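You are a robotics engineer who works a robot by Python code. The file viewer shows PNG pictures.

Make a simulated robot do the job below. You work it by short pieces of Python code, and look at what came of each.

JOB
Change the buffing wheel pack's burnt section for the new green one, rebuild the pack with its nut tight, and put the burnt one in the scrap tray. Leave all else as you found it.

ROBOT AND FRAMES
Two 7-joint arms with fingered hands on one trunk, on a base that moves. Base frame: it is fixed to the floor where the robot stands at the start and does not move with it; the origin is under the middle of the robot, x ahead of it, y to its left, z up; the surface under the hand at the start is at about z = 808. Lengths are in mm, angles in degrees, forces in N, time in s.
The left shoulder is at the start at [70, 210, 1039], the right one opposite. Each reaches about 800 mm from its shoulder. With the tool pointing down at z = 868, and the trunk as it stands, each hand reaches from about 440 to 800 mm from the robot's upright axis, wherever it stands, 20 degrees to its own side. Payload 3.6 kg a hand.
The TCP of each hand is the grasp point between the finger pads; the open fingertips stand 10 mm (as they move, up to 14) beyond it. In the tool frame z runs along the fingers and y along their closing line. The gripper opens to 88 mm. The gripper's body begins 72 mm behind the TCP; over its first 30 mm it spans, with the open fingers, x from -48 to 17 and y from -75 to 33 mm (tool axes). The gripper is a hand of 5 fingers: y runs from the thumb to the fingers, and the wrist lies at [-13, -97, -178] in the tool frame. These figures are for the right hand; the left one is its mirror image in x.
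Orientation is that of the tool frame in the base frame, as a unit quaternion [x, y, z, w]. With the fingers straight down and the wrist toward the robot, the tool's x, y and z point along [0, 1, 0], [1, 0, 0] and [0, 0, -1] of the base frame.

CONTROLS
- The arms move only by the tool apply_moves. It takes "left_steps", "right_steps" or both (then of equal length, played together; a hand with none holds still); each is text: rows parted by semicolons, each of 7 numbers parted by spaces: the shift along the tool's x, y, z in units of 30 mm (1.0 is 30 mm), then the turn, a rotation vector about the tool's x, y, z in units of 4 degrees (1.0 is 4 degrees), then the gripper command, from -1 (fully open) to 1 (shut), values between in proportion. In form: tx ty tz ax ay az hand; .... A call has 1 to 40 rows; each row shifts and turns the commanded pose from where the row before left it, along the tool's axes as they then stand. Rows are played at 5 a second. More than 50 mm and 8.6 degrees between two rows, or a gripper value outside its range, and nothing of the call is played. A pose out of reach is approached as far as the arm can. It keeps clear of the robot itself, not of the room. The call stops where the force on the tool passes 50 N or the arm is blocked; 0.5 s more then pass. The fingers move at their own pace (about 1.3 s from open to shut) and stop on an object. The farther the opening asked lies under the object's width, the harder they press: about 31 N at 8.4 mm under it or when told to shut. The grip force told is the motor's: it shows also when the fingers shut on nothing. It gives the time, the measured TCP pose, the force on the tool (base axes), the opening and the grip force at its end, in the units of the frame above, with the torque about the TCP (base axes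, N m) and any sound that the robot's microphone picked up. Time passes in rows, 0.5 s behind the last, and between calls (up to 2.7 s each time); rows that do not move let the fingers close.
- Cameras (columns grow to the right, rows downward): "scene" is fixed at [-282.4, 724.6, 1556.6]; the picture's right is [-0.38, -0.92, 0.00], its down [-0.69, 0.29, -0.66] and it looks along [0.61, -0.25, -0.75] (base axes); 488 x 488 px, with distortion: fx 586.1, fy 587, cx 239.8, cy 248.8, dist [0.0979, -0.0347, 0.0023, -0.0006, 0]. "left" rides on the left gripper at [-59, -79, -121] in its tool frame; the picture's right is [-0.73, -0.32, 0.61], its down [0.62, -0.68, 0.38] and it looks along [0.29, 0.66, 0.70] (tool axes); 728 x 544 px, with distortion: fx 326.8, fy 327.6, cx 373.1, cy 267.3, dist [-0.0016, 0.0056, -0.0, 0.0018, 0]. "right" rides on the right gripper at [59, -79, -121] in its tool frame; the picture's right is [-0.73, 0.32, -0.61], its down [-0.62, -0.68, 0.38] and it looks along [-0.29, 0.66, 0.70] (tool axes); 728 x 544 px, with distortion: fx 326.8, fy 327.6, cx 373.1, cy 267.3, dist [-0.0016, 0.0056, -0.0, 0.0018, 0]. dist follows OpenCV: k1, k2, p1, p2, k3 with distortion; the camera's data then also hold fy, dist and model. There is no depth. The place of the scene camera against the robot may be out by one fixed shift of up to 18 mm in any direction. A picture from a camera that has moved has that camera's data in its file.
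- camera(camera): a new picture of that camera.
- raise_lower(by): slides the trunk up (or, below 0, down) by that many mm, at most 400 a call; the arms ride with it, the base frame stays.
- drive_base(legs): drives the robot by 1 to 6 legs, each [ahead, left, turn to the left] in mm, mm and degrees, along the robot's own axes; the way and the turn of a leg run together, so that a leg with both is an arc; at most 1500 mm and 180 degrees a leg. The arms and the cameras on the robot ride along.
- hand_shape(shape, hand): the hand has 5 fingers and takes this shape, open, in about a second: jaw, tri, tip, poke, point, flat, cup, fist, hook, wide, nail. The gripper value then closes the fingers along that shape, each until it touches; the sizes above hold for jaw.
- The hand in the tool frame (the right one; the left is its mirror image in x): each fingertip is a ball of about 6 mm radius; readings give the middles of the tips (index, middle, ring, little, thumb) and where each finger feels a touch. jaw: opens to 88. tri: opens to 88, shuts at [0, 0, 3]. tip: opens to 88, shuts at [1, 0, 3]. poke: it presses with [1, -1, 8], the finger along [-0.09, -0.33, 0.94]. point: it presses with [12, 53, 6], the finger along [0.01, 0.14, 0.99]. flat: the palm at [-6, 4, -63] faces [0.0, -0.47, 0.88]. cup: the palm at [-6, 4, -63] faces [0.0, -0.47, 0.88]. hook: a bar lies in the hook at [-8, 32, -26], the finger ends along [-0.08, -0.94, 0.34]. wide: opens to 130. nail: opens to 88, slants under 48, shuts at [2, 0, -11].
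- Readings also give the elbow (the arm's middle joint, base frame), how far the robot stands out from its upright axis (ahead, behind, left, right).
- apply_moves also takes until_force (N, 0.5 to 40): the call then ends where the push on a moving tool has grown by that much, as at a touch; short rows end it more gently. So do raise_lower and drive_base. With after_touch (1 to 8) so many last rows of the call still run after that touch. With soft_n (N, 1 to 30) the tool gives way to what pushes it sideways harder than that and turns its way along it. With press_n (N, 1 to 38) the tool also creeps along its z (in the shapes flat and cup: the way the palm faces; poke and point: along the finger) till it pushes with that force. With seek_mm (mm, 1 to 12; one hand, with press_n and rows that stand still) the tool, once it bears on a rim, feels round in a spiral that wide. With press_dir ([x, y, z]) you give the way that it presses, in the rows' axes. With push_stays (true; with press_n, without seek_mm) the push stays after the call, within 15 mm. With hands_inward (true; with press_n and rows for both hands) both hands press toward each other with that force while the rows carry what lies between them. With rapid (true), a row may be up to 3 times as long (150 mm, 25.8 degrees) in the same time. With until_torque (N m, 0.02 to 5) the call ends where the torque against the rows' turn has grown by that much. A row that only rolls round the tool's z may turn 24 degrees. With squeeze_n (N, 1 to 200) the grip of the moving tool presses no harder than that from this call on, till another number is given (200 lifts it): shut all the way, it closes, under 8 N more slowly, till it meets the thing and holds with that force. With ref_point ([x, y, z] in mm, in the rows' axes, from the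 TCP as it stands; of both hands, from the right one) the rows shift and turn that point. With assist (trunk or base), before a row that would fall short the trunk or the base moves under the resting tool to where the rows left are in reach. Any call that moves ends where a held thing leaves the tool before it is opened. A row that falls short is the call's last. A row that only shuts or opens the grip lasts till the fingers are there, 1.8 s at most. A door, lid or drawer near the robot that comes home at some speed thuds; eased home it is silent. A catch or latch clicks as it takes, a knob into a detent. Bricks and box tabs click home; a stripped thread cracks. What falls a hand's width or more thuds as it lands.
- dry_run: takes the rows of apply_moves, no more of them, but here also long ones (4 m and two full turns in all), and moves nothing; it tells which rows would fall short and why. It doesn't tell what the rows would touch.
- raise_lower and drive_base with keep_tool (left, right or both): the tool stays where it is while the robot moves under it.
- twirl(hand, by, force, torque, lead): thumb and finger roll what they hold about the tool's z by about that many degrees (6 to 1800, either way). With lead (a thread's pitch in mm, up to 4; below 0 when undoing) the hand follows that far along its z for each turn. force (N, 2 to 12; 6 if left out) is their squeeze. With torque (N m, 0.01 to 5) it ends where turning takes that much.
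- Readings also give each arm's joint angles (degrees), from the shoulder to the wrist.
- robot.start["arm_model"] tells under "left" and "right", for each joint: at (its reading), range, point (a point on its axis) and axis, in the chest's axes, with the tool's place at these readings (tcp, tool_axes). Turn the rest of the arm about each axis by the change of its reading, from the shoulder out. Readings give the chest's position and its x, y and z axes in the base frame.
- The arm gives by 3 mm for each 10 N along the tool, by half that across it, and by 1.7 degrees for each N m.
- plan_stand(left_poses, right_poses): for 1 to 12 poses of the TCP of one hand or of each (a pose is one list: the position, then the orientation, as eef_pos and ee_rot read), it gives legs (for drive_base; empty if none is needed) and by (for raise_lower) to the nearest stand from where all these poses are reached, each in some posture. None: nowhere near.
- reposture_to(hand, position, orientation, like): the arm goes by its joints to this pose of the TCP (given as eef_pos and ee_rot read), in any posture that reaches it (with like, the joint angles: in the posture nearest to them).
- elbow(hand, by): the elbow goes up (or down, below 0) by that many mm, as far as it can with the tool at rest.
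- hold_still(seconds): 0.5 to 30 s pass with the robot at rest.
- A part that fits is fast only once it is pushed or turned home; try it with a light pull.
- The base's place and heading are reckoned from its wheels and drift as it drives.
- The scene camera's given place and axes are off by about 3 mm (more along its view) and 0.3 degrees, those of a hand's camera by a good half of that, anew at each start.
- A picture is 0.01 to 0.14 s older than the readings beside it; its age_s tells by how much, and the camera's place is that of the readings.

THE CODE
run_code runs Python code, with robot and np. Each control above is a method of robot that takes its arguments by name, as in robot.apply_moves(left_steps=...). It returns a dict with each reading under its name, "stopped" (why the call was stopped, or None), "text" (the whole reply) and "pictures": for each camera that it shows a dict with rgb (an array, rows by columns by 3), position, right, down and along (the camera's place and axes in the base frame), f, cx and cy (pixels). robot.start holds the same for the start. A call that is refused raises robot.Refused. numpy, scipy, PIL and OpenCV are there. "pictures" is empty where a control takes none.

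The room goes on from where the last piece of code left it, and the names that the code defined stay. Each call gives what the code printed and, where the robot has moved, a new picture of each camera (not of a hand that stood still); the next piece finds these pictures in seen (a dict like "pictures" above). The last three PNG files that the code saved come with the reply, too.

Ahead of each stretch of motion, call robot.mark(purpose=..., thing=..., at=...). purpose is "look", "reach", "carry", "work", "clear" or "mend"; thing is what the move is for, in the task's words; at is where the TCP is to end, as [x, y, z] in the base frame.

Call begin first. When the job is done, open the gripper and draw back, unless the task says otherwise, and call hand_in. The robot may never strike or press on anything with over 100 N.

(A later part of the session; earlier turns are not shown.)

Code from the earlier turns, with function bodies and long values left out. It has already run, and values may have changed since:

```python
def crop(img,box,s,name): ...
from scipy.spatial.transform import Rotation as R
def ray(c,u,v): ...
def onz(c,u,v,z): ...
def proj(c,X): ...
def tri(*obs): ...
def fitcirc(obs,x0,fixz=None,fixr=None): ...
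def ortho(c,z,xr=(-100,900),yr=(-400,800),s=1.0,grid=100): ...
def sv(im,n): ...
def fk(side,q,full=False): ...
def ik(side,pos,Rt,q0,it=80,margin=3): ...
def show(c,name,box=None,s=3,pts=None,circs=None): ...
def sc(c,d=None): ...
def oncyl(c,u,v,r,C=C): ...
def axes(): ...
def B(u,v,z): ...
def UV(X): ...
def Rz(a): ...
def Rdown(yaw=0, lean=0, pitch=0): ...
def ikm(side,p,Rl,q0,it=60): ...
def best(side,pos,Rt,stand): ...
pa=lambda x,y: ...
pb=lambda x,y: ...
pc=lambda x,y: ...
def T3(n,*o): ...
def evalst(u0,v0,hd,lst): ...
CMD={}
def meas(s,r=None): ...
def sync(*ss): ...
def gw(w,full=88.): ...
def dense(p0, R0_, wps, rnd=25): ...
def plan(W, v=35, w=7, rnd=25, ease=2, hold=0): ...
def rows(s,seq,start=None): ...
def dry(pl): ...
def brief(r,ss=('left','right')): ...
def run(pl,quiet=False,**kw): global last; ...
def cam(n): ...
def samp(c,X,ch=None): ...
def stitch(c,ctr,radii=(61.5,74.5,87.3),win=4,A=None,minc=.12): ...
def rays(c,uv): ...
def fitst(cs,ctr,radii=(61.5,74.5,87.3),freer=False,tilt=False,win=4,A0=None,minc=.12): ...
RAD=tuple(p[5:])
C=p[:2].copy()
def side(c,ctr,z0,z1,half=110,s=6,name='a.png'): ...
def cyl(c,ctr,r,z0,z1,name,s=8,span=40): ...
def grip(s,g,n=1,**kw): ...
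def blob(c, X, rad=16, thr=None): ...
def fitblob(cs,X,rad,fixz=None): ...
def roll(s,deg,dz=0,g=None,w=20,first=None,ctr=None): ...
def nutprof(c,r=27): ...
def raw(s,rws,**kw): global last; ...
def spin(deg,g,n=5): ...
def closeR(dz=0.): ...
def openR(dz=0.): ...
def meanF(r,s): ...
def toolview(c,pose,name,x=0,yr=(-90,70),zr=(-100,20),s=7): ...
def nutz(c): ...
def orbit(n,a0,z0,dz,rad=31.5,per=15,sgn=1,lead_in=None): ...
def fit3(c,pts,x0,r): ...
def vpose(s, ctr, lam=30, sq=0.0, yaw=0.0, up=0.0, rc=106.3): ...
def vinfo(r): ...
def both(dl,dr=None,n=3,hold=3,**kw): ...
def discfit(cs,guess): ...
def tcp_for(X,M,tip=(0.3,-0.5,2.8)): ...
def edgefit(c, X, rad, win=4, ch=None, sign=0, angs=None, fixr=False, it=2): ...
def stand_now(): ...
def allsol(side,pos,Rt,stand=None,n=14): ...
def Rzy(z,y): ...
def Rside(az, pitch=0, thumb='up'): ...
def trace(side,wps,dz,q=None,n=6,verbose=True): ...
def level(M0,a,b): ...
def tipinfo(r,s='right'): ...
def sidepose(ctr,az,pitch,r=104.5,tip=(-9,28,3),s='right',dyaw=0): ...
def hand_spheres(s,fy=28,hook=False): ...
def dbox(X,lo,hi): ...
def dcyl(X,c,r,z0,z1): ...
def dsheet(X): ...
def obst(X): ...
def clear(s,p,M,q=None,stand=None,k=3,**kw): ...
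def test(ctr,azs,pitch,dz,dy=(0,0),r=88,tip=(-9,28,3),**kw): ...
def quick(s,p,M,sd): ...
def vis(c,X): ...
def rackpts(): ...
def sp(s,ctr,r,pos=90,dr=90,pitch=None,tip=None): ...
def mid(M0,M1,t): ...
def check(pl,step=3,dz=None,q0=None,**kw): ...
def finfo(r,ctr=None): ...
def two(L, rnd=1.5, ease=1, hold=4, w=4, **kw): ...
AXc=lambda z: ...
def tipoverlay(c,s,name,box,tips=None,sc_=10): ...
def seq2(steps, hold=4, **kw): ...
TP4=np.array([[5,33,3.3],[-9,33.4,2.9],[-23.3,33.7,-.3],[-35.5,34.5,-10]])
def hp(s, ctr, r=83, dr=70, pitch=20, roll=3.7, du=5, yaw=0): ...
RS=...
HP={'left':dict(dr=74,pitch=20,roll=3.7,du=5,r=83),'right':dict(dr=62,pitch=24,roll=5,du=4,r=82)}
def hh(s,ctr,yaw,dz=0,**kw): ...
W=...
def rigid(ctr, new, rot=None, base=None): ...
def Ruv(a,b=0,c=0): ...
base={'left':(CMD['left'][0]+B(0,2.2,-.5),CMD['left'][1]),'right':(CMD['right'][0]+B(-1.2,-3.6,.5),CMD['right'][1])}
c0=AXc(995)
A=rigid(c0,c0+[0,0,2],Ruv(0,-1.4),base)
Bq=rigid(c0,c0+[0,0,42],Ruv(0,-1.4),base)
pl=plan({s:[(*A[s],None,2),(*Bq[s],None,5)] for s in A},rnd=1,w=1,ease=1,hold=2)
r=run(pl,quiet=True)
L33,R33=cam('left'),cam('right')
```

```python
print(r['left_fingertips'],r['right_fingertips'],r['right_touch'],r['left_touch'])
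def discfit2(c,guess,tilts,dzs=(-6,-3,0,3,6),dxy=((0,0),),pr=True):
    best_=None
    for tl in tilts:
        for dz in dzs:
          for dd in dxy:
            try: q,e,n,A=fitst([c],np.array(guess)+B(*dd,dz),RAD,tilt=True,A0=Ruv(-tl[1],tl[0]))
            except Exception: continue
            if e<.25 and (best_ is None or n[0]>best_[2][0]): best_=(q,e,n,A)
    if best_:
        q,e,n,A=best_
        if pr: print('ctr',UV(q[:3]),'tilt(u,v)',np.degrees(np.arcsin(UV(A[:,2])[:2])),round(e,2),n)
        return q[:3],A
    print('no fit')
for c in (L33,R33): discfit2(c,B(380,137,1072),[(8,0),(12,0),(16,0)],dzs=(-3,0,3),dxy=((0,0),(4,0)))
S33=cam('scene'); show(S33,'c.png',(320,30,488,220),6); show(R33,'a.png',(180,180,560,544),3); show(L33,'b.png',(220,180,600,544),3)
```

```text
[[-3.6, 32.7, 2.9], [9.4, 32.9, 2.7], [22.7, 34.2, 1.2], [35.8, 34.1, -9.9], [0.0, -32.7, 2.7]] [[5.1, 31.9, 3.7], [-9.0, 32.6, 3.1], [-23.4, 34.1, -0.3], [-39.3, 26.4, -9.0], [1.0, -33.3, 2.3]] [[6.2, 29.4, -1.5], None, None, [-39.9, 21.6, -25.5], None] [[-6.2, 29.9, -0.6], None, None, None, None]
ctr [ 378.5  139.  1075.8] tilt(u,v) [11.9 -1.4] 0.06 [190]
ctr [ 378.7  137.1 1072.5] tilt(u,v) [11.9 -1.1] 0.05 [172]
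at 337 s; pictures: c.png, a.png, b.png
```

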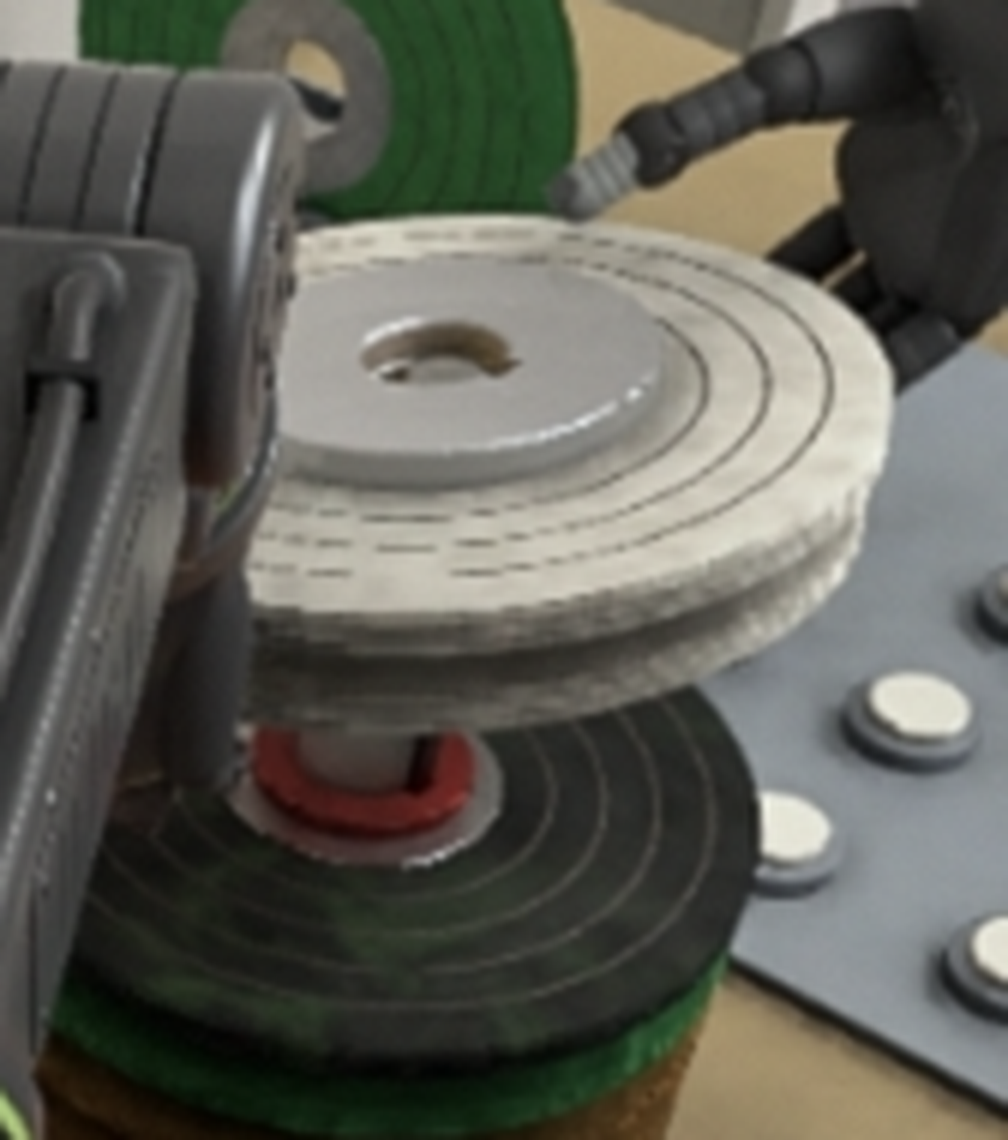

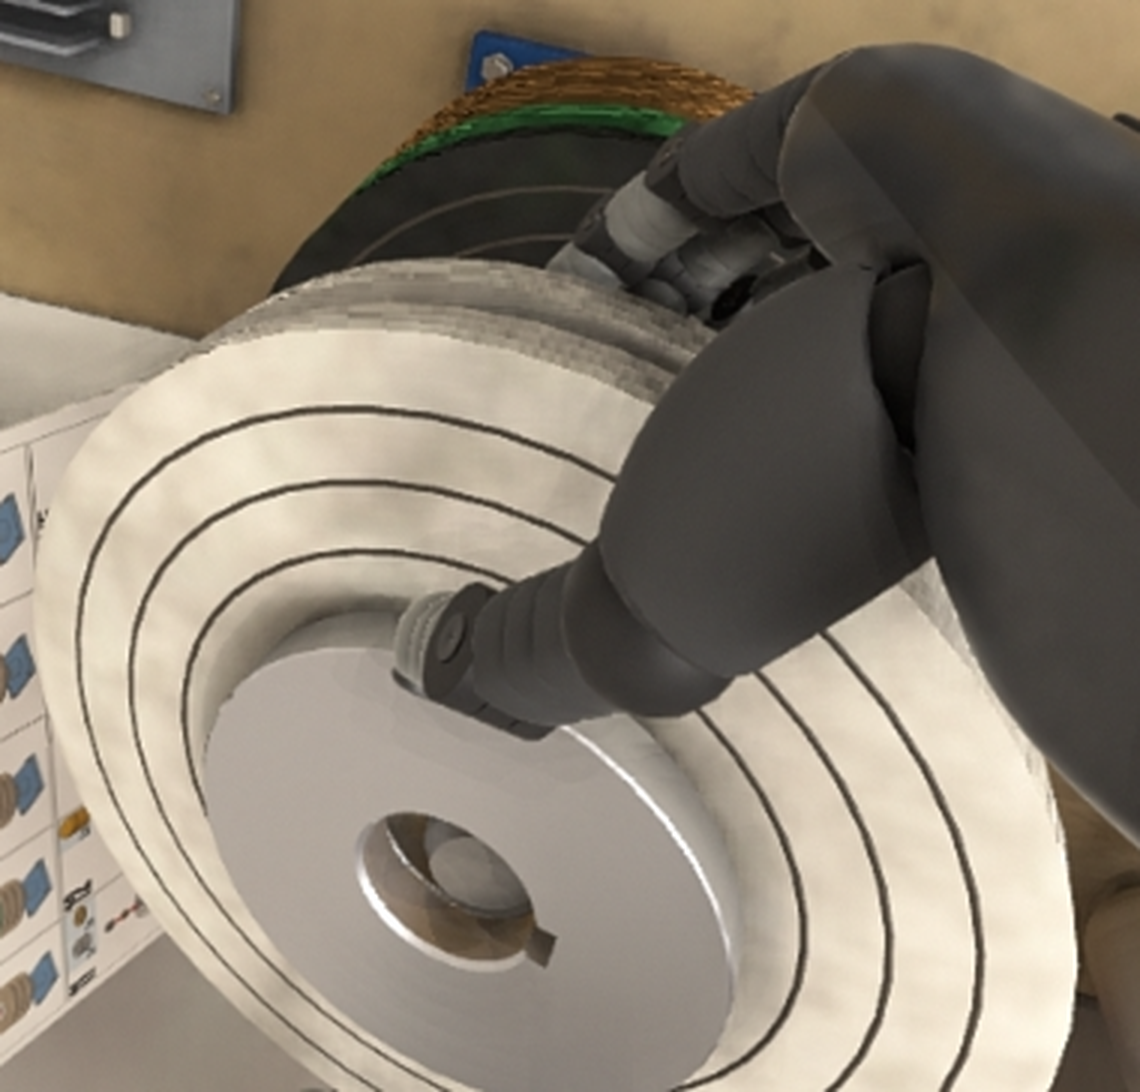

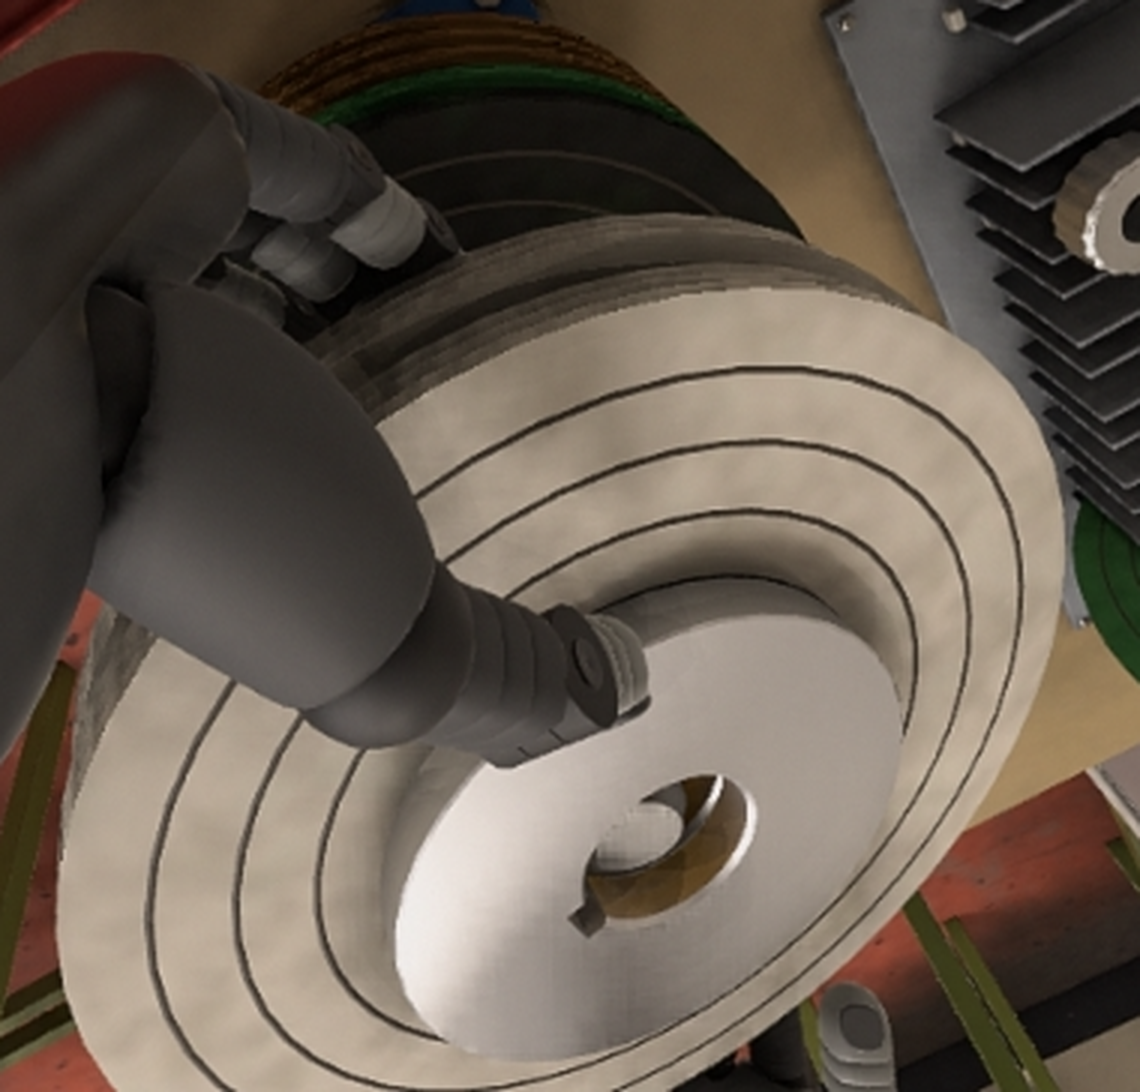

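```python
last=r=robot.hold_still(seconds=0.6); finfo(r); print(r['right_fingertips'],r['left_fingertips'])
R34=cam('right'); L34=cam('left'); discfit2(R34,B(378,137,1072),[(12,0),(6,0),(0,0)],dzs=(-3,0))
show(L34,'b.png',(470,480,560,544),8)
```

```text
left err [0.6 0.  0.4] F [-0.  -0.  -2.6] T [-0.05, 0.0, 0.0] w 54.7 gf 0.0
   r [91.7 85.7 84.  93.3 67.1] z [1032.9 1031.2 1029.4 1031.1 1093.5] tool [[-5.3, 32.6, 2.5], [9.4, 32.9, 2.7], [22.7, 34.2, 1.2]]
   touch [(95.3, 1036.7), None, None, None, None]
right err [0.4 0.3 0.5] F [ 0.2 -0.  -2.4] T [0.06, -0.07, 0.04] w 53.1 gf 0.1
   r [93.1 84.6 81.6 82.9 66.5] z [1032.3 1030.5 1028.8 1036.1 1092.2] tool [[5.6, 32.5, 2.8], [-9.0, 32.6, 3.1], [-23.4, 34.1, -0.3]]
   touch [(94.7, 1037.2), None, None, (95.9, 1046.1), None]
sumF [ 0.2 -0.  -5. ] t 337.4 None []
[[5.6, 32.5, 2.8], [-9.0, 32.6, 3.1], [-23.4, 34.1, -0.3], [-40.3, 27.9, -9.5], [1.0, -33.3, 2.3]] [[-5.3, 32.6, 2.5], [9.4, 32.9, 2.7], [22.7, 34.2, 1.2], [34.5, 35.2, -9.8], [0.0, -32.7, 2.7]]
ctr [ 378.5  137.3 1072. ] tilt(u,v) [10.2 -0.9] 0.06 [178]
at 337 s; pictures: scene, b.png
```

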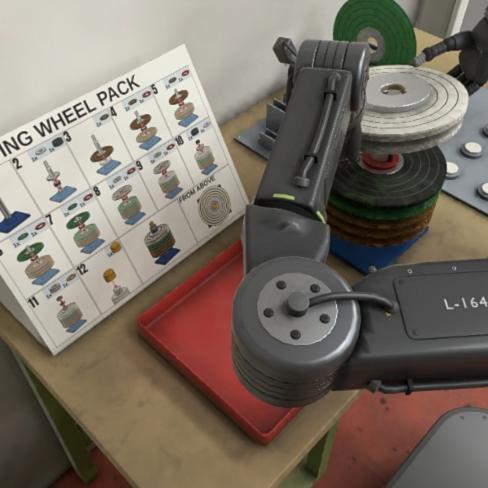

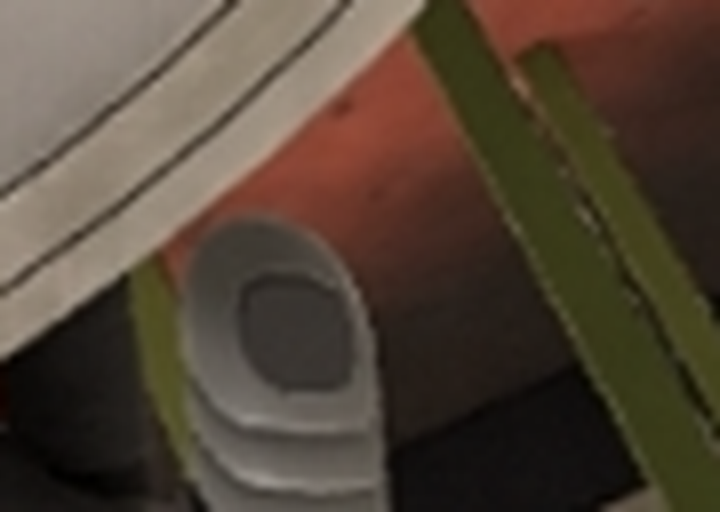

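```python
last=r=robot.hold_still(seconds=3); finfo(r); print(r['right_fingertips'],r['left_fingertips'])
R34=cam('right'); discfit2(R34,B(377,137,1071),[(10,0),(5,0),(0,0)],dzs=(-3,0));
```

```text
left err [0.6 0.1 0.6] F [ 0.1  0.3 -2.6] T [-0.05, 0.01, 0.03] w 54.8 gf 0.2
   r [91.9 85.8 84.1 93.4 67.1] z [1033.1 1031.5 1029.6 1031.4 1093.7] tool [[-5.3, 32.6, 2.5], [9.4, 32.9, 2.7], [22.7, 34.2, 1.2]]
   touch [(93.8, 1037.2), None, None, None, None]
right err [0.3 0.2 0.7] F [-0.5 -0.6 -2.5] T [0.03, -0.02, 0.01] w 53.0 gf 0.0
   r [92.2 84.8 81.8 82.5 66.7] z [1032.1 1030.7 1029.  1036.3 1092.4] tool [[5.1, 32.5, 3.9], [-9.0, 32.6, 3.1], [-23.4, 34.1, -0.3]]
   touch [(94.4, 1036.6), None, None, (95.5, 1046.3), None]
sumF [-0.3 -0.3 -5.1] t 340.4 None []
[[5.1, 32.5, 3.9], [-9.0, 32.6, 3.1], [-23.4, 34.1, -0.3], [-39.5, 27.7, -8.8], [1.0, -33.3, 2.3]] [[-5.3, 32.6, 2.5], [9.4, 32.9, 2.7], [22.7, 34.2, 1.2], [34.5, 35.2, -9.8], [0.0, -32.7, 2.7]]
ctr [ 378.6  137.2 1072.3] tilt(u,v) [10.5 -1.1] 0.06 [177]
at 340 s; pictures: scene
```

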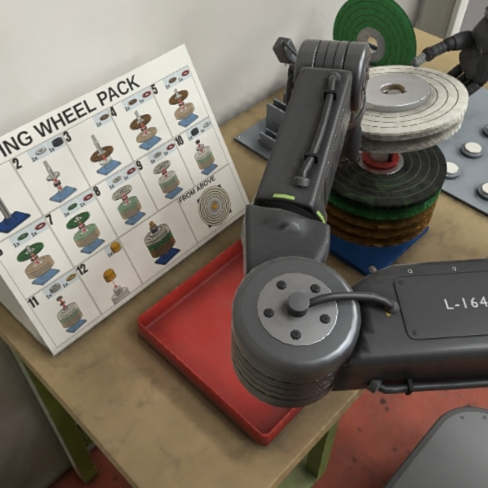

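```python
robot.mark(purpose="mend",thing="white sections with flange",at=CMD['right'][0].round().tolist())
ic=np.array([6,29.4,-1.5]); p,M=CMD['right']; X=p+M@ic
M2=hh('right',B(0,0,0),-4,dr=73,pitch=24,roll=8)[1]
pl=plan({'right':[(X+B(0,1,0.3)-M2@ic,M2,None,3)]},w=2.2,ease=1,hold=3); 
r=run(pl,quiet=True); finfo(r); print(r['right_fingertips'],r['left_fingertips'])
R34=cam('right'); L34=cam('left')
for c in (L34,R34): discfit2(c,B(375,137,1071),[(6,0),(3,0),(0,0)],dzs=(-3,0,3));
```

```text
left err [0.5 0.1 0.6] F [-0.   0.5 -2.7] T [-0.05, 0.01, -0.02] w 53.5 gf 0.1
   r [91.5 85.7 84.  93.  67. ] z [1033.3 1031.4 1029.5 1031.3 1093.7] tool [[-5.3, 32.3, 2.8], [9.4, 32.9, 2.7], [22.7, 34.2, 1.2]]
   touch [(92.5, 1038.0), None, None, (101.9, 1044.5), None]
right err [-0.2  0.1 -1. ] F [ 0.  -0.7 -2.7] T [0.04, 0.01, -0.02] w 53.3 gf 0.0
   r [91.  86.3 86.5 90.2 62.7] z [1030.7 1028.9 1026.9 1034.9 1090.2] tool [[5.1, 32.5, 3.9], [-9.0, 32.6, 3.1], [-23.4, 34.1, -0.3]]
   touch [(97.0, 1035.7), None, None, (96.8, 1041.8), None]
sumF [-0.  -0.3 -5.4] t 343.1 None []
[[5.1, 32.5, 3.9], [-9.0, 32.6, 3.1], [-23.4, 34.1, -0.3], [-38.7, 26.6, -8.7], [1.0, -33.3, 2.3]] [[-5.3, 32.3, 2.8], [9.4, 32.9, 2.7], [22.7, 34.2, 1.2], [36.5, 34.9, -9.7], [0.0, -32.7, 2.7]]
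ctr [ 376.5  139.2 1075.4] tilt(u,v) [ 7.  -1.3] 0.08 [200]
ctr [ 378.2  138.3 1071.6] tilt(u,v) [ 6.9 -0.9] 0.05 [184]
at 343 s; pictures: scene, right
```

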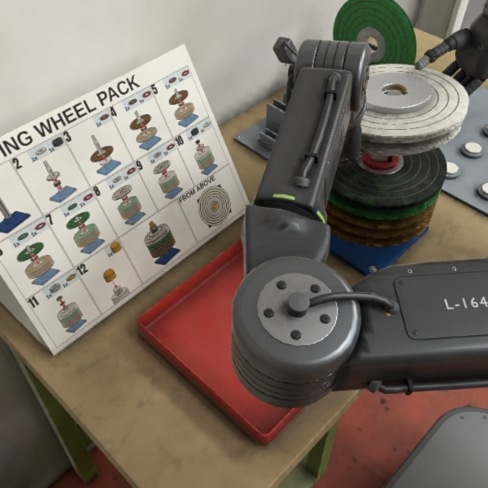

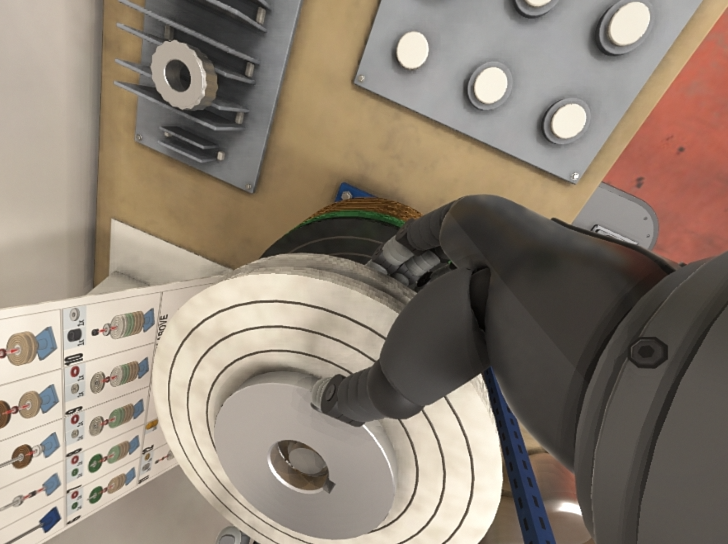

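```python
c0=B(373.3,137.3,1040); LV=Ruv(-1.0,-6.6)
print(np.degrees(np.arcsin(UV(LV@B(np.sin(np.radians(6.9)),np.sin(np.radians(-1.0)),.9926))[:2])))
def path2(c0,wps,**kw):
    Ps=[(rigid(c0,c,rot),v) for c,rot,v in wps]
    return plan({s:[(*P[s],None,v) for P,v in Ps] for s in('left','right')},**kw)
for yw in (0,3):
    wps=[(c0+[0,0,3],LV,2),(c0+[0,0,58],LV,9),(B(470,85,1095),Rz(yw*.4)@LV,28),(B(590,24,975),Rz(yw)@LV,28),(B(609,16,935),Rz(yw)@LV,18),(B(609,16,888),Rz(yw)@LV,12)]
    pl=path2(c0,wps,rnd=20,w=1.7); d=dry(pl); check(pl,step=5,fy=33)
```

```text
[ 0.3 -0. ]
{'left': 31, 'right': 31} every row is in reach
left fingertips at the last pose, as now bent (base frame): [[544.0, 344.0, 883.0], [533.0, 337.0, 880.0], [520.0, 331.0, 876.0], [503.0, 332.0, 875.0], [541.0, 319.0, 943.0]]
right fingertips at the last pose, as now bent (base frame): [[598.0, 172.0, 884.0], [585.0, 171.0, 880.0], [571.0, 168.0, 877.0], [553.0, 162.0, 883.0], [577.0, 195.0, 942.0]]
l [ 390  215 1068] (14, [125, 56, -122, 123, 107, -42, 158]) [('spindle', 'thumb', 47), ('pack', 'little', 65), ('tray', 'mid', 200)]
l [ 389  215 1097] (14, [129, 56, -122, 123, 111, -43, 157]) [('spindle', 'thumb', 62), ('pack', 'little', 92), ('tray', 'mid', 226)]
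l [ 445  185 1120] (17, [126, 45, -119, 109, 120, -44, 151]) [('spindle', 'little', 52), ('pack', 'mid', 116), ('sheet', 'mid', 205)]
l [ 547  132 1058] (25, [107, 28, -111, 81, 119, -44, 141]) [('pack', 'little', 66), ('spindle', 'palm', 101), ('sheet', 'mid', 110)]
l [617  97 975] (31, [89, 12, -100, 48, 117, -49, 125]) [('sheet', 'cam', 44), ('pack', 'knuckle', 82), ('wall', 'cam', 88)]
l [625  93 916] (29, [81, 6, -97, 36, 116, -48, 117]) [('sheet', 'cam', 31), ('rack', 'little', 54), ('bench', 'mid', 72)]
l [625  93 912] (28, [80, 6, -97, 35, 116, -48, 116]) [('sheet', 'cam', 31), ('rack', 'little', 54), ('bench', 'mid', 68)]
r [ 375   59 1068] (13, [120, 52, -112, 131, -93, 51, 9]) [('spindle', 'thumb', 42), ('pack', 'little', 65), ('bench', 'little', 226)]
r [ 374   59 1096] (13, [125, 52, -112, 131, -89, 53, 8]) [('spindle', 'thumb', 57), ('pack', 'little', 93), ('pegs', 'mid', 253)]
r [ 430   29 1120] (19, [125, 52, -113, 117, -78, 54, -9]) [('spindle', 'little', 101), ('pack', 'little', 119), ('green', 'mid', 248)]
r [ 532  -24 1058] (29, [109, 49, -110, 94, -75, 51, -32]) [('pack', 'little', 122), ('green', 'knuckle', 137), ('rack', 'mid', 163)]
r [602 -59 975] (32, [94, 41, -106, 69, -69, 48, -52]) [('green', 'knuckle', 61), ('rack', 'little', 65), ('wall', 'cam', 122)]
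r [610 -63 915] (35, [85, 38, -103, 63, -69, 44, -57]) [('rack', 'little', 5), ('green', 'cuff', 32), ('bench', 'little', 73)]
r [610 -63 912] (36, [85, 38, -103, 62, -69, 44, -58]) [('rack', 'little', 2), ('green', 'cuff', 31), ('bench', 'little', 69)]
{'left': 31, 'right': 31} every row is in reach
left fingertips at the last pose, as now bent (base frame): [[539.0, 344.0, 883.0], [529.0, 335.0, 879.0], [517.0, 329.0, 876.0], [499.0, 329.0, 875.0], [538.0, 318.0, 943.0]]
right fingertips at the last pose, as now bent (base frame): [[603.0, 174.0, 884.0], [589.0, 173.0, 880.0], [576.0, 169.0, 877.0], [558.0, 162.0, 883.0], [580.0, 197.0, 942.0]]
l [ 390  215 1068] (14, [125, 56, -122, 123, 107, -42, 158]) [('spindle', 'thumb', 47), ('pack', 'little', 65), ('tray', 'mid', 200)]
l [ 389  215 1097] (14, [129, 56, -122, 123, 111, -43, 157]) [('spindle', 'thumb', 63), ('pack', 'little', 93), ('tray', 'mid', 227)]
l [ 444  185 1120] (17, [127, 45, -120, 109, 119, -44, 152]) [('spindle', 'little', 52), ('pack', 'mid', 115), ('sheet', 'mid', 206)]
l [ 544  132 1058] (23, [109, 28, -114, 83, 119, -42, 145]) [('pack', 'little', 64), ('spindle', 'palm', 96), ('sheet', 'mid', 113)]
l [613  98 976] (30, [90, 14, -102, 54, 114, -46, 133]) [('sheet', 'cam', 49), ('pack', 'knuckle', 74), ('rack', 'little', 88)]
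l [621  94 916] (32, [81, 9, -97, 43, 111, -45, 126]) [('sheet', 'cam', 33), ('rack', 'little', 53), ('pack', 'cuff', 65)]
l [621  94 912] (32, [81, 9, -97, 43, 111, -45, 125]) [('sheet', 'cam', 32), ('rack', 'little', 53), ('pack', 'cuff', 63)]
r [ 375   59 1068] (13, [120, 52, -112, 131, -93, 51, 9]) [('spindle', 'thumb', 42), ('pack', 'little', 65), ('bench', 'little', 226)]
r [ 374   59 1096] (13, [125, 52, -112, 131, -89, 53, 8]) [('spindle', 'thumb', 57), ('pack', 'little', 93), ('pegs', 'mid', 253)]
r [ 432   28 1120] (20, [125, 52, -113, 117, -78, 54, -10]) [('spindle', 'little', 102), ('pack', 'little', 119), ('green', 'mid', 247)]
r [ 535  -24 1058] (29, [110, 48, -111, 92, -72, 50, -36]) [('pack', 'little', 125), ('green', 'knuckle', 134), ('rack', 'mid', 162)]
r [606 -59 975] (31, [95, 39, -108, 65, -63, 48, -59]) [('green', 'palm', 57), ('rack', 'little', 65), ('wall', 'cam', 114)]
r [614 -62 915] (33, [86, 36, -105, 58, -63, 46, -65]) [('rack', 'little', 5), ('green', 'cuff', 27), ('bench', 'little', 73)]
r [614 -62 912] (35, [85, 36, -104, 58, -63, 45, -65]) [('rack', 'little', 1), ('green', 'cuff', 25), ('bench', 'little', 69)]
at 343 s; pictures: scene
```

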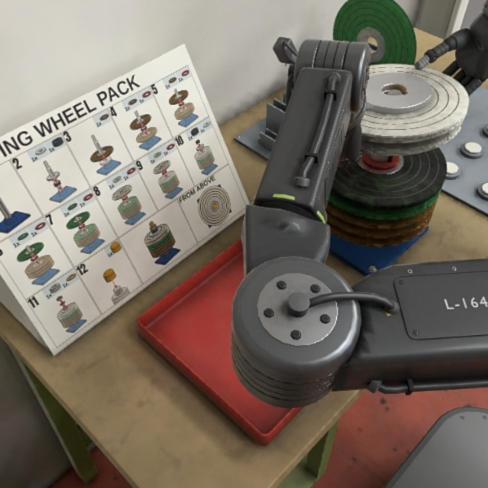

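```python
robot.mark(purpose="carry",thing="white sections with flange",at=B(610,-63,915).round().tolist())
pl=path2(c0,[(c0+[0,0,3],LV,2),(c0+[0,0,30],LV,7)],rnd=2,w=1.5,ease=1,hold=2)
r=run(pl,quiet=True); finfo(r)
R35=cam('right'); L35=cam('left')
for c in (L35,R35): discfit2(c,B(374,138,1103),[(3,0),(0,0)],dzs=(-3,0,3));
```

```text
left err [0.7 0.6 0.2] F [ 0.   1.5 -2.7] T [0.01, -0.08, -0.04] w 55.4 gf 0.2
   r [91.3 86.3 84.4 97.  67. ] z [1062.  1060.8 1057.5 1053.3 1124. ] tool [[-4.7, 34.0, 4.2], [9.4, 32.9, 2.7], [22.7, 34.2, 1.2]]
   touch [(101.9, 1068.5), None, None, (101.7, 1061.7), None]
right err [-0.6  0.9  0.3] F [ 0.1 -1.7 -2.8] T [0.02, -0.05, 0.05] w 53.3 gf 0.0
   r [90.4 85.6 85.7 93.5 60.6] z [1064.7 1061.3 1057.7 1058.4 1123.1] tool [[5.1, 32.5, 3.9], [-9.0, 32.6, 3.1], [-23.4, 34.1, -0.3]]
   touch [(96.9, 1070.0), None, None, (97.2, 1063.7), None]
sumF [ 0.1 -0.1 -5.5] t 346.2 None []
ctr [ 368.3  138.8 1100.9] tilt(u,v) [-7.3  1.2] 0.06 [209]
ctr [ 369.   138.  1098.7] tilt(u,v) [-7.4  1.4] 0.06 [205]
at 346 s; pictures: scene, right, left
```

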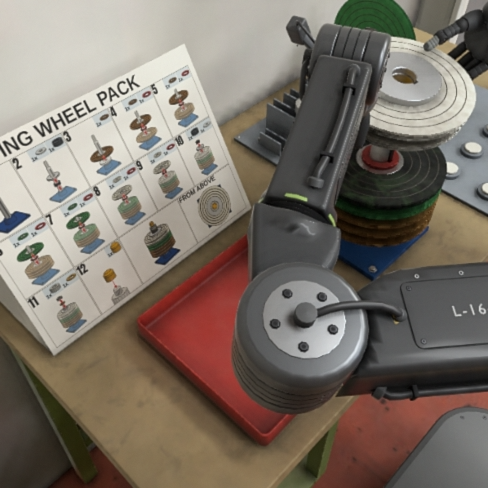

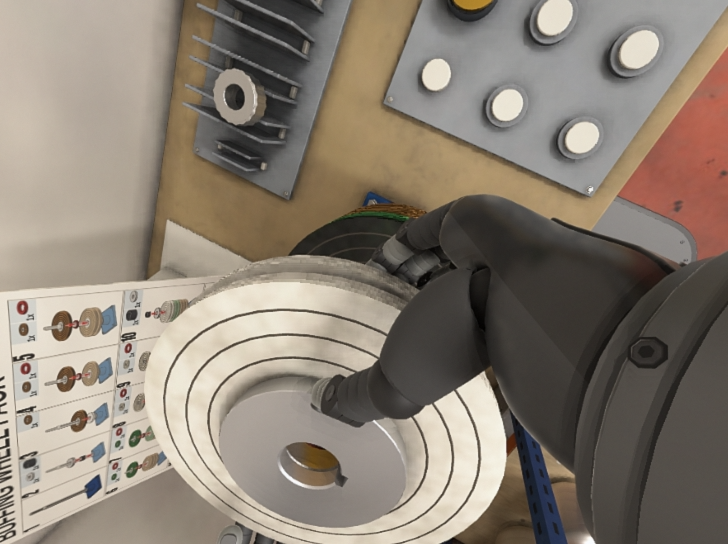

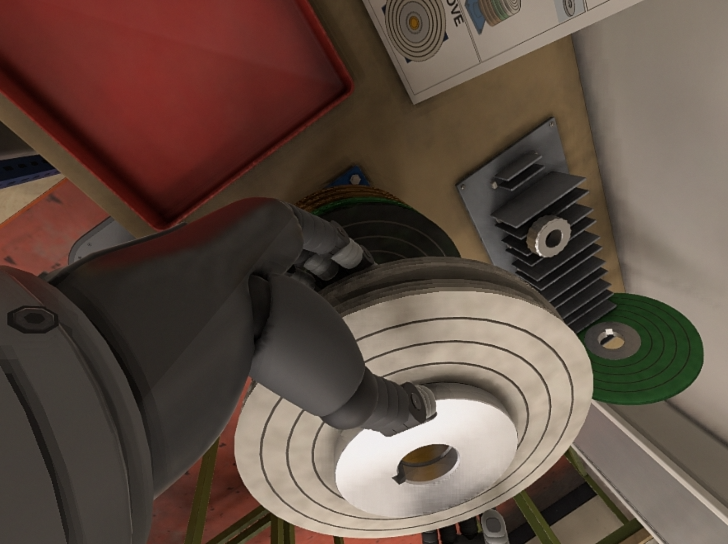

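```python
c0=B(372.8,137.6,1068)
pl=path2(c0,[(c0+[0,0,4],Ruv(1.3,7.0),2)],rnd=0,w=1.5,ease=1,hold=3)
r=run(pl,quiet=True); finfo(r)
R35=cam('right'); L35=cam('left')
for c in (L35,R35): discfit2(c,B(373,138,1104),[(3,0),(0,0),(-3,0)],dzs=(-3,0,3));
```

```text
left err [1.6 0.  1.3] F [ 0.3  0.7 -2.6] T [-0.0, -0.03, -0.02] w 54.8 gf 0.2
   r [91.3 85.8 83.9 98.2 67.3] z [1067.5 1066.3 1064.5 1062.8 1128.5] tool [[-5.5, 32.6, 3.5], [9.4, 32.9, 2.7], [22.7, 34.2, 1.2]]
   touch [(101.4, 1072.2), None, None, (100.8, 1069.3), None]
right err [-0.2  1.2  0.9] F [-0.2 -0.8 -2.7] T [0.01, -0.05, 0.0] w 54.6 gf 0.0
   r [90.2 85.2 85.5 95.  62. ] z [1065.4 1064.3 1062.3 1063.3 1125.7] tool [[4.8, 33.1, 3.8], [-9.0, 32.6, 3.1], [-23.4, 34.1, -0.3]]
   touch [(96.1, 1071.7), None, None, (96.3, 1068.7), None]
sumF [ 0.  -0.2 -5.3] t 348.7 None []
ctr [ 374.   138.5 1105.9] tilt(u,v) [ 0.1 -0.4] 0.07 [209]
ctr [ 372.7  137.6 1103.3] tilt(u,v) [-1.3  0.2] 0.07 [207]
at 349 s; pictures: scene, right, left
```

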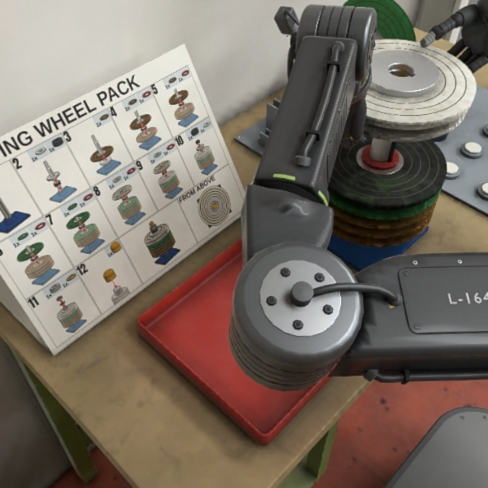

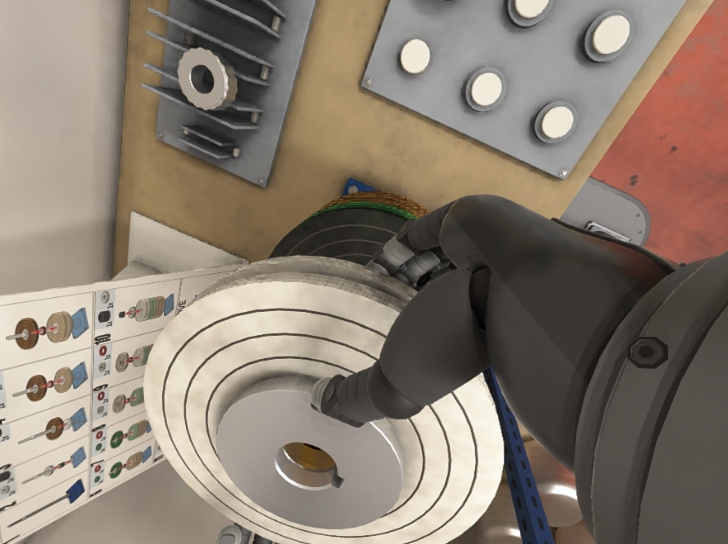

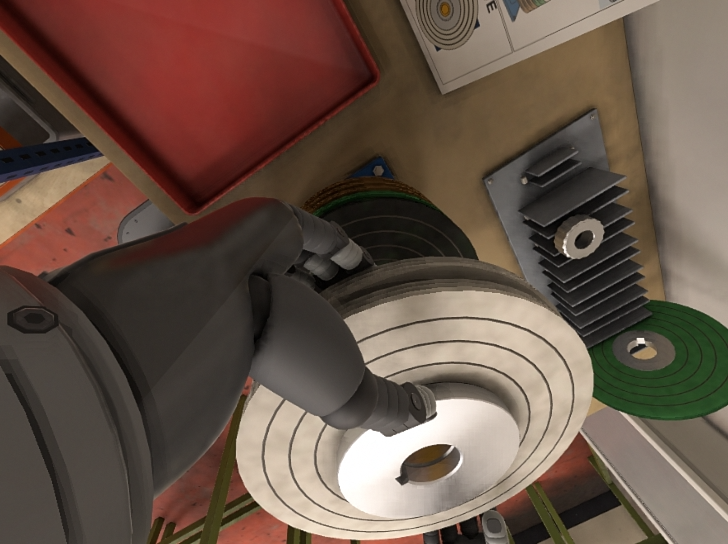

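```python
c0=B(373.2,137.8,1072)
CMD['left']=(CMD['left'][0]+B(0,.8,0),CMD['left'][1]); CMD['right']=(CMD['right'][0]+B(0,-1,0),CMD['right'][1])
I3=np.eye(3)
pl=path2(c0,[(c0+[0,0,26],I3,7),(B(455,92,1098),I3,22),(B(585,27,985),I3,24),(B(609,16,945),I3,16),(B(609,16,915),I3,10)],rnd=16,ease=3,hold=1)
d=dry(pl)
if 'every row' in d['text']:
    r=run(pl,quiet=True); finfo(r,B(609,16,0)); print(UV(r['chest position']))
    R36=cam('right'); L36=cam('left')
    for c in (L36,R36): discfit2(c,B(610,16,947),[(4,0),(0,0),(-4,0)],dzs=(-3,0,3),dxy=((0,0),(3,0),(-3,0)));
```

```text
{'left': 26, 'right': 26} left hand would fall short: row 24 (row 24: the arm is stretched; short by 5.0 mm and 0.0 degrees; the last pose is in reach with the trunk moved by -50.0 mm; with assist the robot looks for a place from which the rows are in reach)
left fingertips at the last pose, as now bent (base frame): [[544.0, 343.0, 911.0], [533.0, 336.0, 909.0], [520.0, 329.0, 908.0], [502.0, 332.0, 908.0], [549.0, 319.0, 972.0]]
right fingertips at the last pose, as now bent (base frame): [[598.0, 171.0, 909.0], [584.0, 171.0, 907.0], [570.0, 167.0, 906.0], [557.0, 157.0, 908.0], [584.0, 196.0, 969.0]]
at 349 s; pictures: scene
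```

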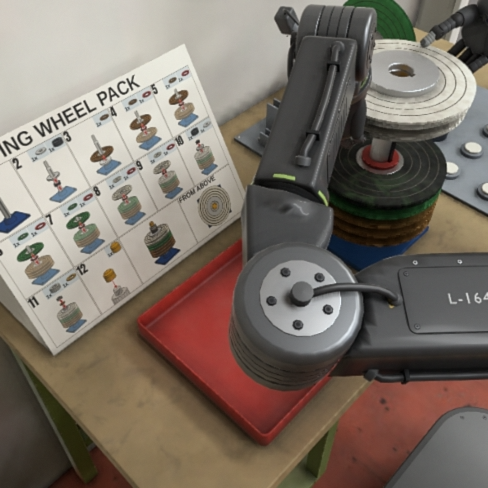

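```python
YW=4
wp=[(c0+[0,0,26],I3,7),(B(455,92,1098),Rz(YW*.35),22),(B(590,25,1010),Rz(YW),24),(B(609,16,975),Rz(YW),16)]
d=dry(path2(c0,wp+[(B(612,16,940),Rz(YW),16)],rnd=16,ease=3))
if 'every row' in d['text']:
    r=run(path2(c0,wp,rnd=16,ease=3),quiet=True); finfo(r,B(609,16,0)); print(UV(r['chest position']))
    R36=cam('right'); L36=cam('left')
    for c in (L36,R36): discfit2(c,B(610,16,1007),[(4,0),(0,0),(-4,0)],dzs=(-3,0,3),dxy=((0,0),(3,0),(-3,0)));
```

```text
{'left': 24, 'right': 24} every row is in reach
left fingertips at the last pose, as now bent (base frame): [[540.0, 344.0, 936.0], [529.0, 335.0, 934.0], [517.0, 328.0, 933.0], [499.0, 329.0, 933.0], [547.0, 320.0, 996.0]]
right fingertips at the last pose, as now bent (base frame): [[606.0, 176.0, 934.0], [593.0, 174.0, 933.0], [579.0, 170.0, 931.0], [567.0, 159.0, 933.0], [591.0, 200.0, 994.0]]
left err [ 1.8 -0.5 -0.5] F [-0.6  0.1 -2.9] T [-0.02, -0.05, 0.0] w 54.4 gf 0.1
   r [89.8 84.8 83.  95.7 66. ] z [ 969.2  967.5  965.8  963.5 1029.6] tool [[-5.2, 32.0, 3.7], [9.4, 32.9, 2.7], [22.7, 34.2, 1.2]]
   touch [(95.4, 973.3), None, None, (97.4, 971.3), None]
right err [2.7 1.1 0.5] F [ 0.3 -0.7 -2.1] T [0.06, -0.03, 0.01] w 53.9 gf 0.0
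   r [93.3 87.6 87.5 96.8 65. ] z [ 968.1  966.9  965.   964.7 1028.3] tool [[4.5, 33.2, 3.1], [-9.0, 32.6, 3.1], [-23.4, 34.1, -0.3]]
   touch [(101.3, 973.5), None, None, (99.0, 970.9), None]
sumF [-0.4 -0.6 -5. ] t 354.2 None []
[ -75.7  125.9 1167.3]
ctr [ 611.2   14.6 1008. ] tilt(u,v) [-2.9 -0.3] 0.07 [205]
ctr [ 611.9   13.9 1006.6] tilt(u,v) [-3.1 -0.1] 0.06 [211]
at 354 s; pictures: scene, right, left
```

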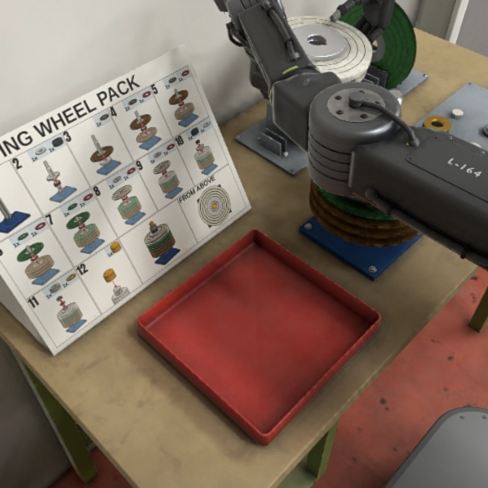

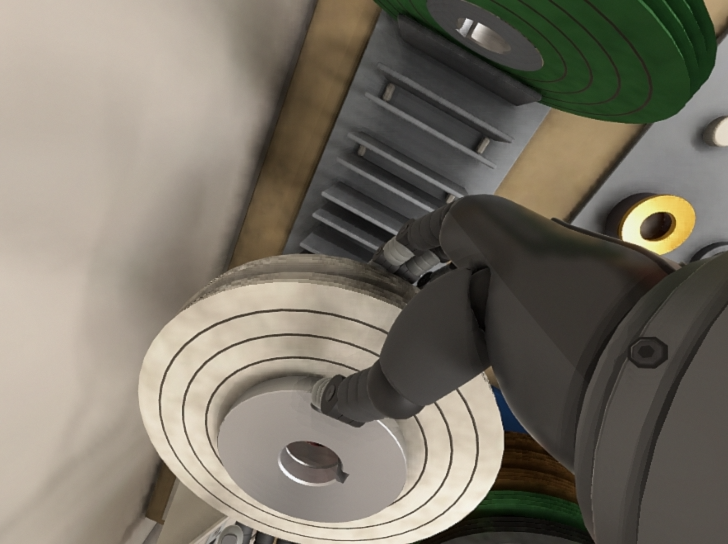

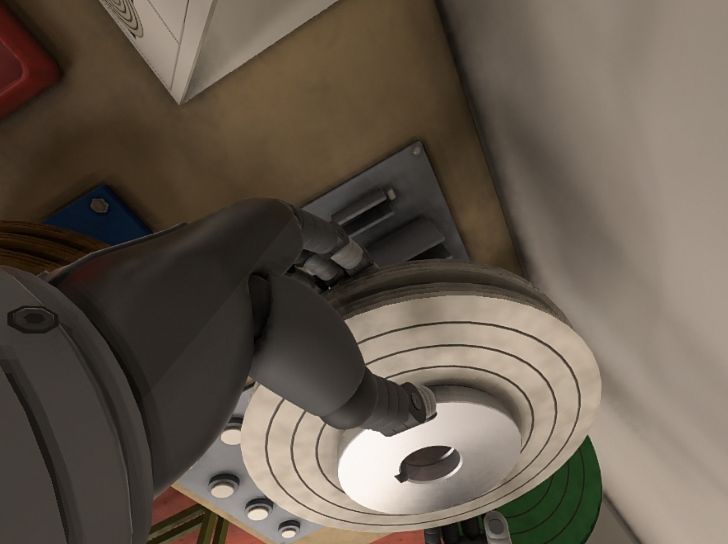

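```python
sd=list(stand_now()); sd[2]-=92
for s in('left','right'):
    p,M=meas(s); print(s,last[s+'_joint angles'],clear(s,p-[0,0,92],M,last[s+'_joint angles'],sd,k=5,fy=33))
show(R36,'a.png',(270,20,560,270),4,pts=rackpts()); show(L36,'b.png',(280,120,520,300),4,pts=rackpts())
```

```text
left [87.8, 6.6, -87.1, 38.5, 107.0, -63.3, 131.4] [('sheet', 'cam', 30), ('rack', 'little', 52), ('pack', 'fore', 64), ('bench', 'mid', 69), ('wall', 'cam', 72)]
right [91.7, 33.6, -95.8, 50.6, -63.9, 65.6, -63.5] [('rack', 'little', 1), ('green', 'cuff', 16), ('bench', 'little', 69), ('wall', 'cam', 81), ('pegs', 'little', 125)]
at 354 s; pictures: a.png, b.png
```

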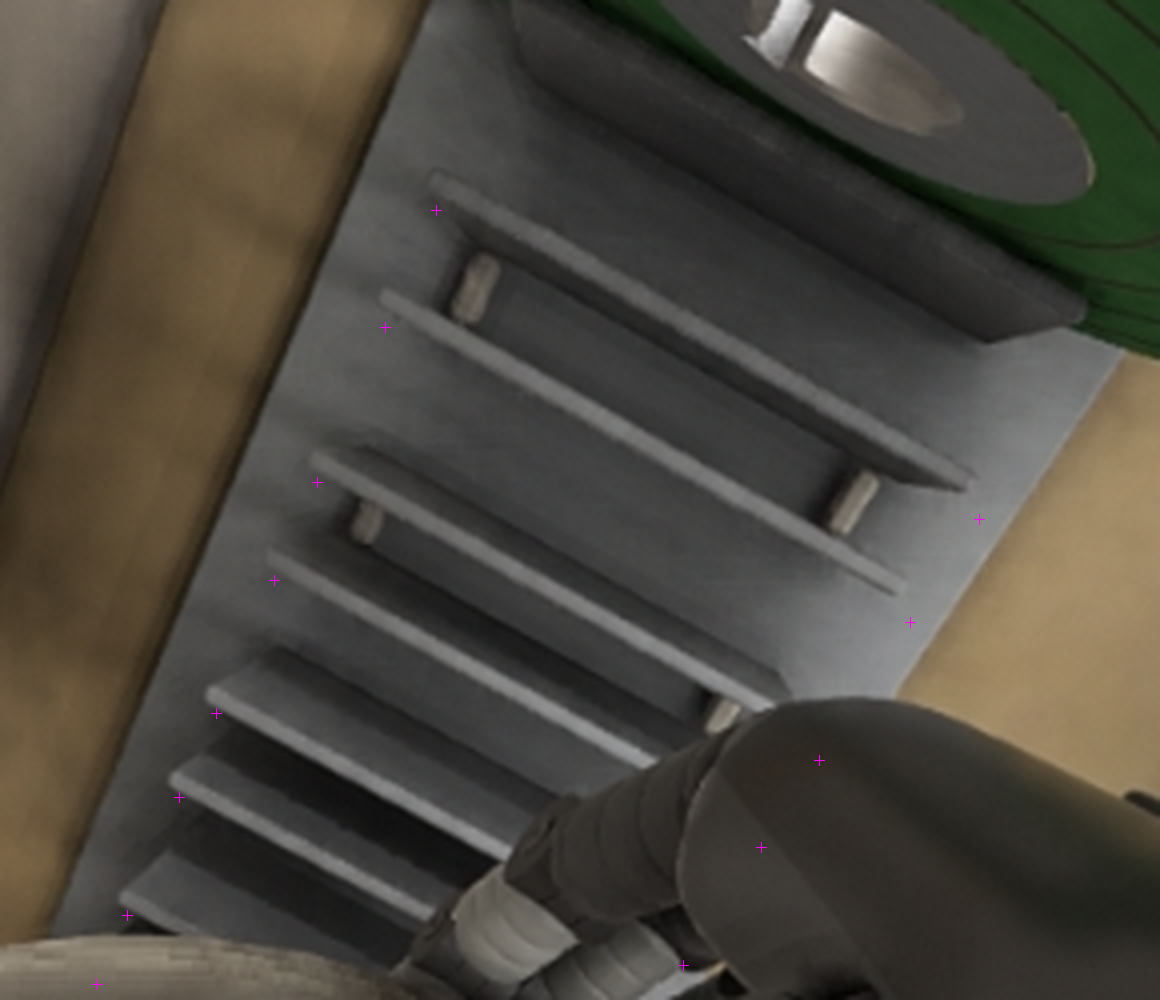

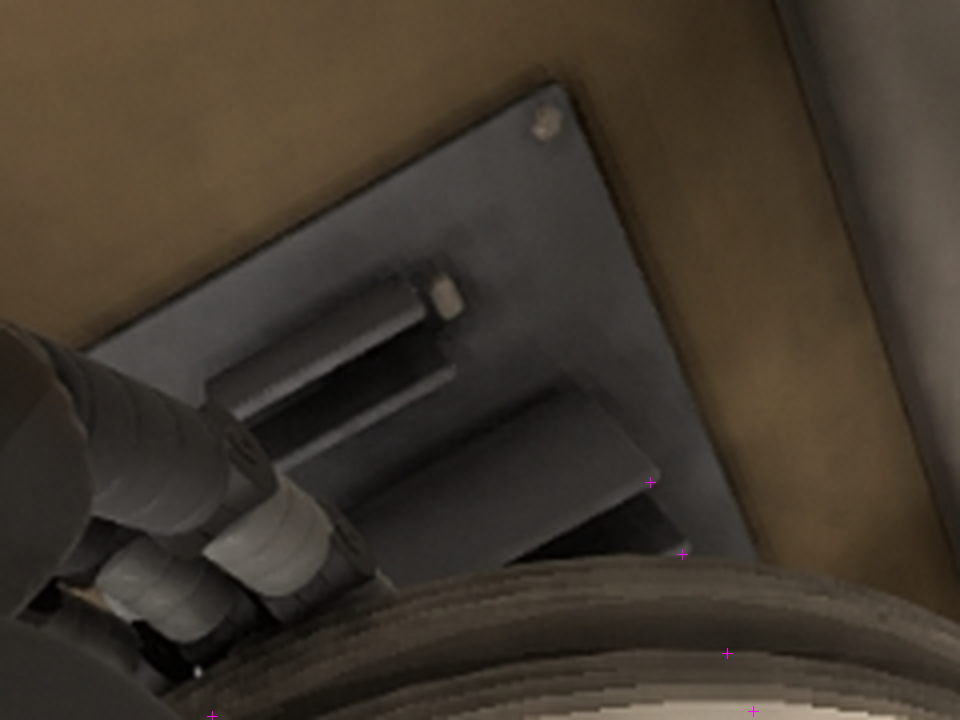

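```python
c0=B(613,14.5,975)
r=run(path2(c0,[(c0+B(-.5,.3,-24),Ruv(-.2,2.4),6)],rnd=0,w=1,ease=1),quiet=True)
last=r=robot.raise_lower(by=-52); sync(); finfo(r,B(612.5,15,0)); print(UV(r['chest position']))
R37=cam('right'); L37=cam('left')
for c in (L37,R37): discfit2(c,B(612,15,931),[(3,0),(0,0),(-3,0)],dzs=(-3,0,3));
```

```text
left err [0. 0. 0.] F [-0.5  0.8 -2. ] T [-0.02, -0.0, -0.1] w 54.4 gf 0.1
   r [91.9 87.3 85.8 94.7 67.9] z [892.6 891.6 890.3 894.7 954.3] tool [[-4.6, 32.2, 3.4], [9.4, 32.9, 2.7], [22.7, 34.2, 1.2]]
   touch [(96.8, 896.8), None, None, (99.0, 902.9), None]
right err [0. 0. 0.] F [ 0.3 -1.5 -2.3] T [-0.02, -0.0, 0.02] w 53.4 gf 0.0
   r [92.2 87.  87.7 97.4 63.5] z [892.4 891.9 890.6 893.2 952.7] tool [[4.7, 33.5, 3.0], [-9.0, 32.6, 3.1], [-23.4, 34.1, -0.3]]
   touch [(98.9, 896.7), None, None, None, None]
sumF [-0.2 -0.8 -4.3] t 357.6 None []
[ -76.3  125.9 1114. ]
ctr [619.6  14.7 935.2] tilt(u,v) [ 8.  -0.3] 0.08 [200]
ctr [622.   13.9 933. ] tilt(u,v) [ 7.9 -0.2] 0.07 [200]
at 358 s; pictures: scene, right, left
```

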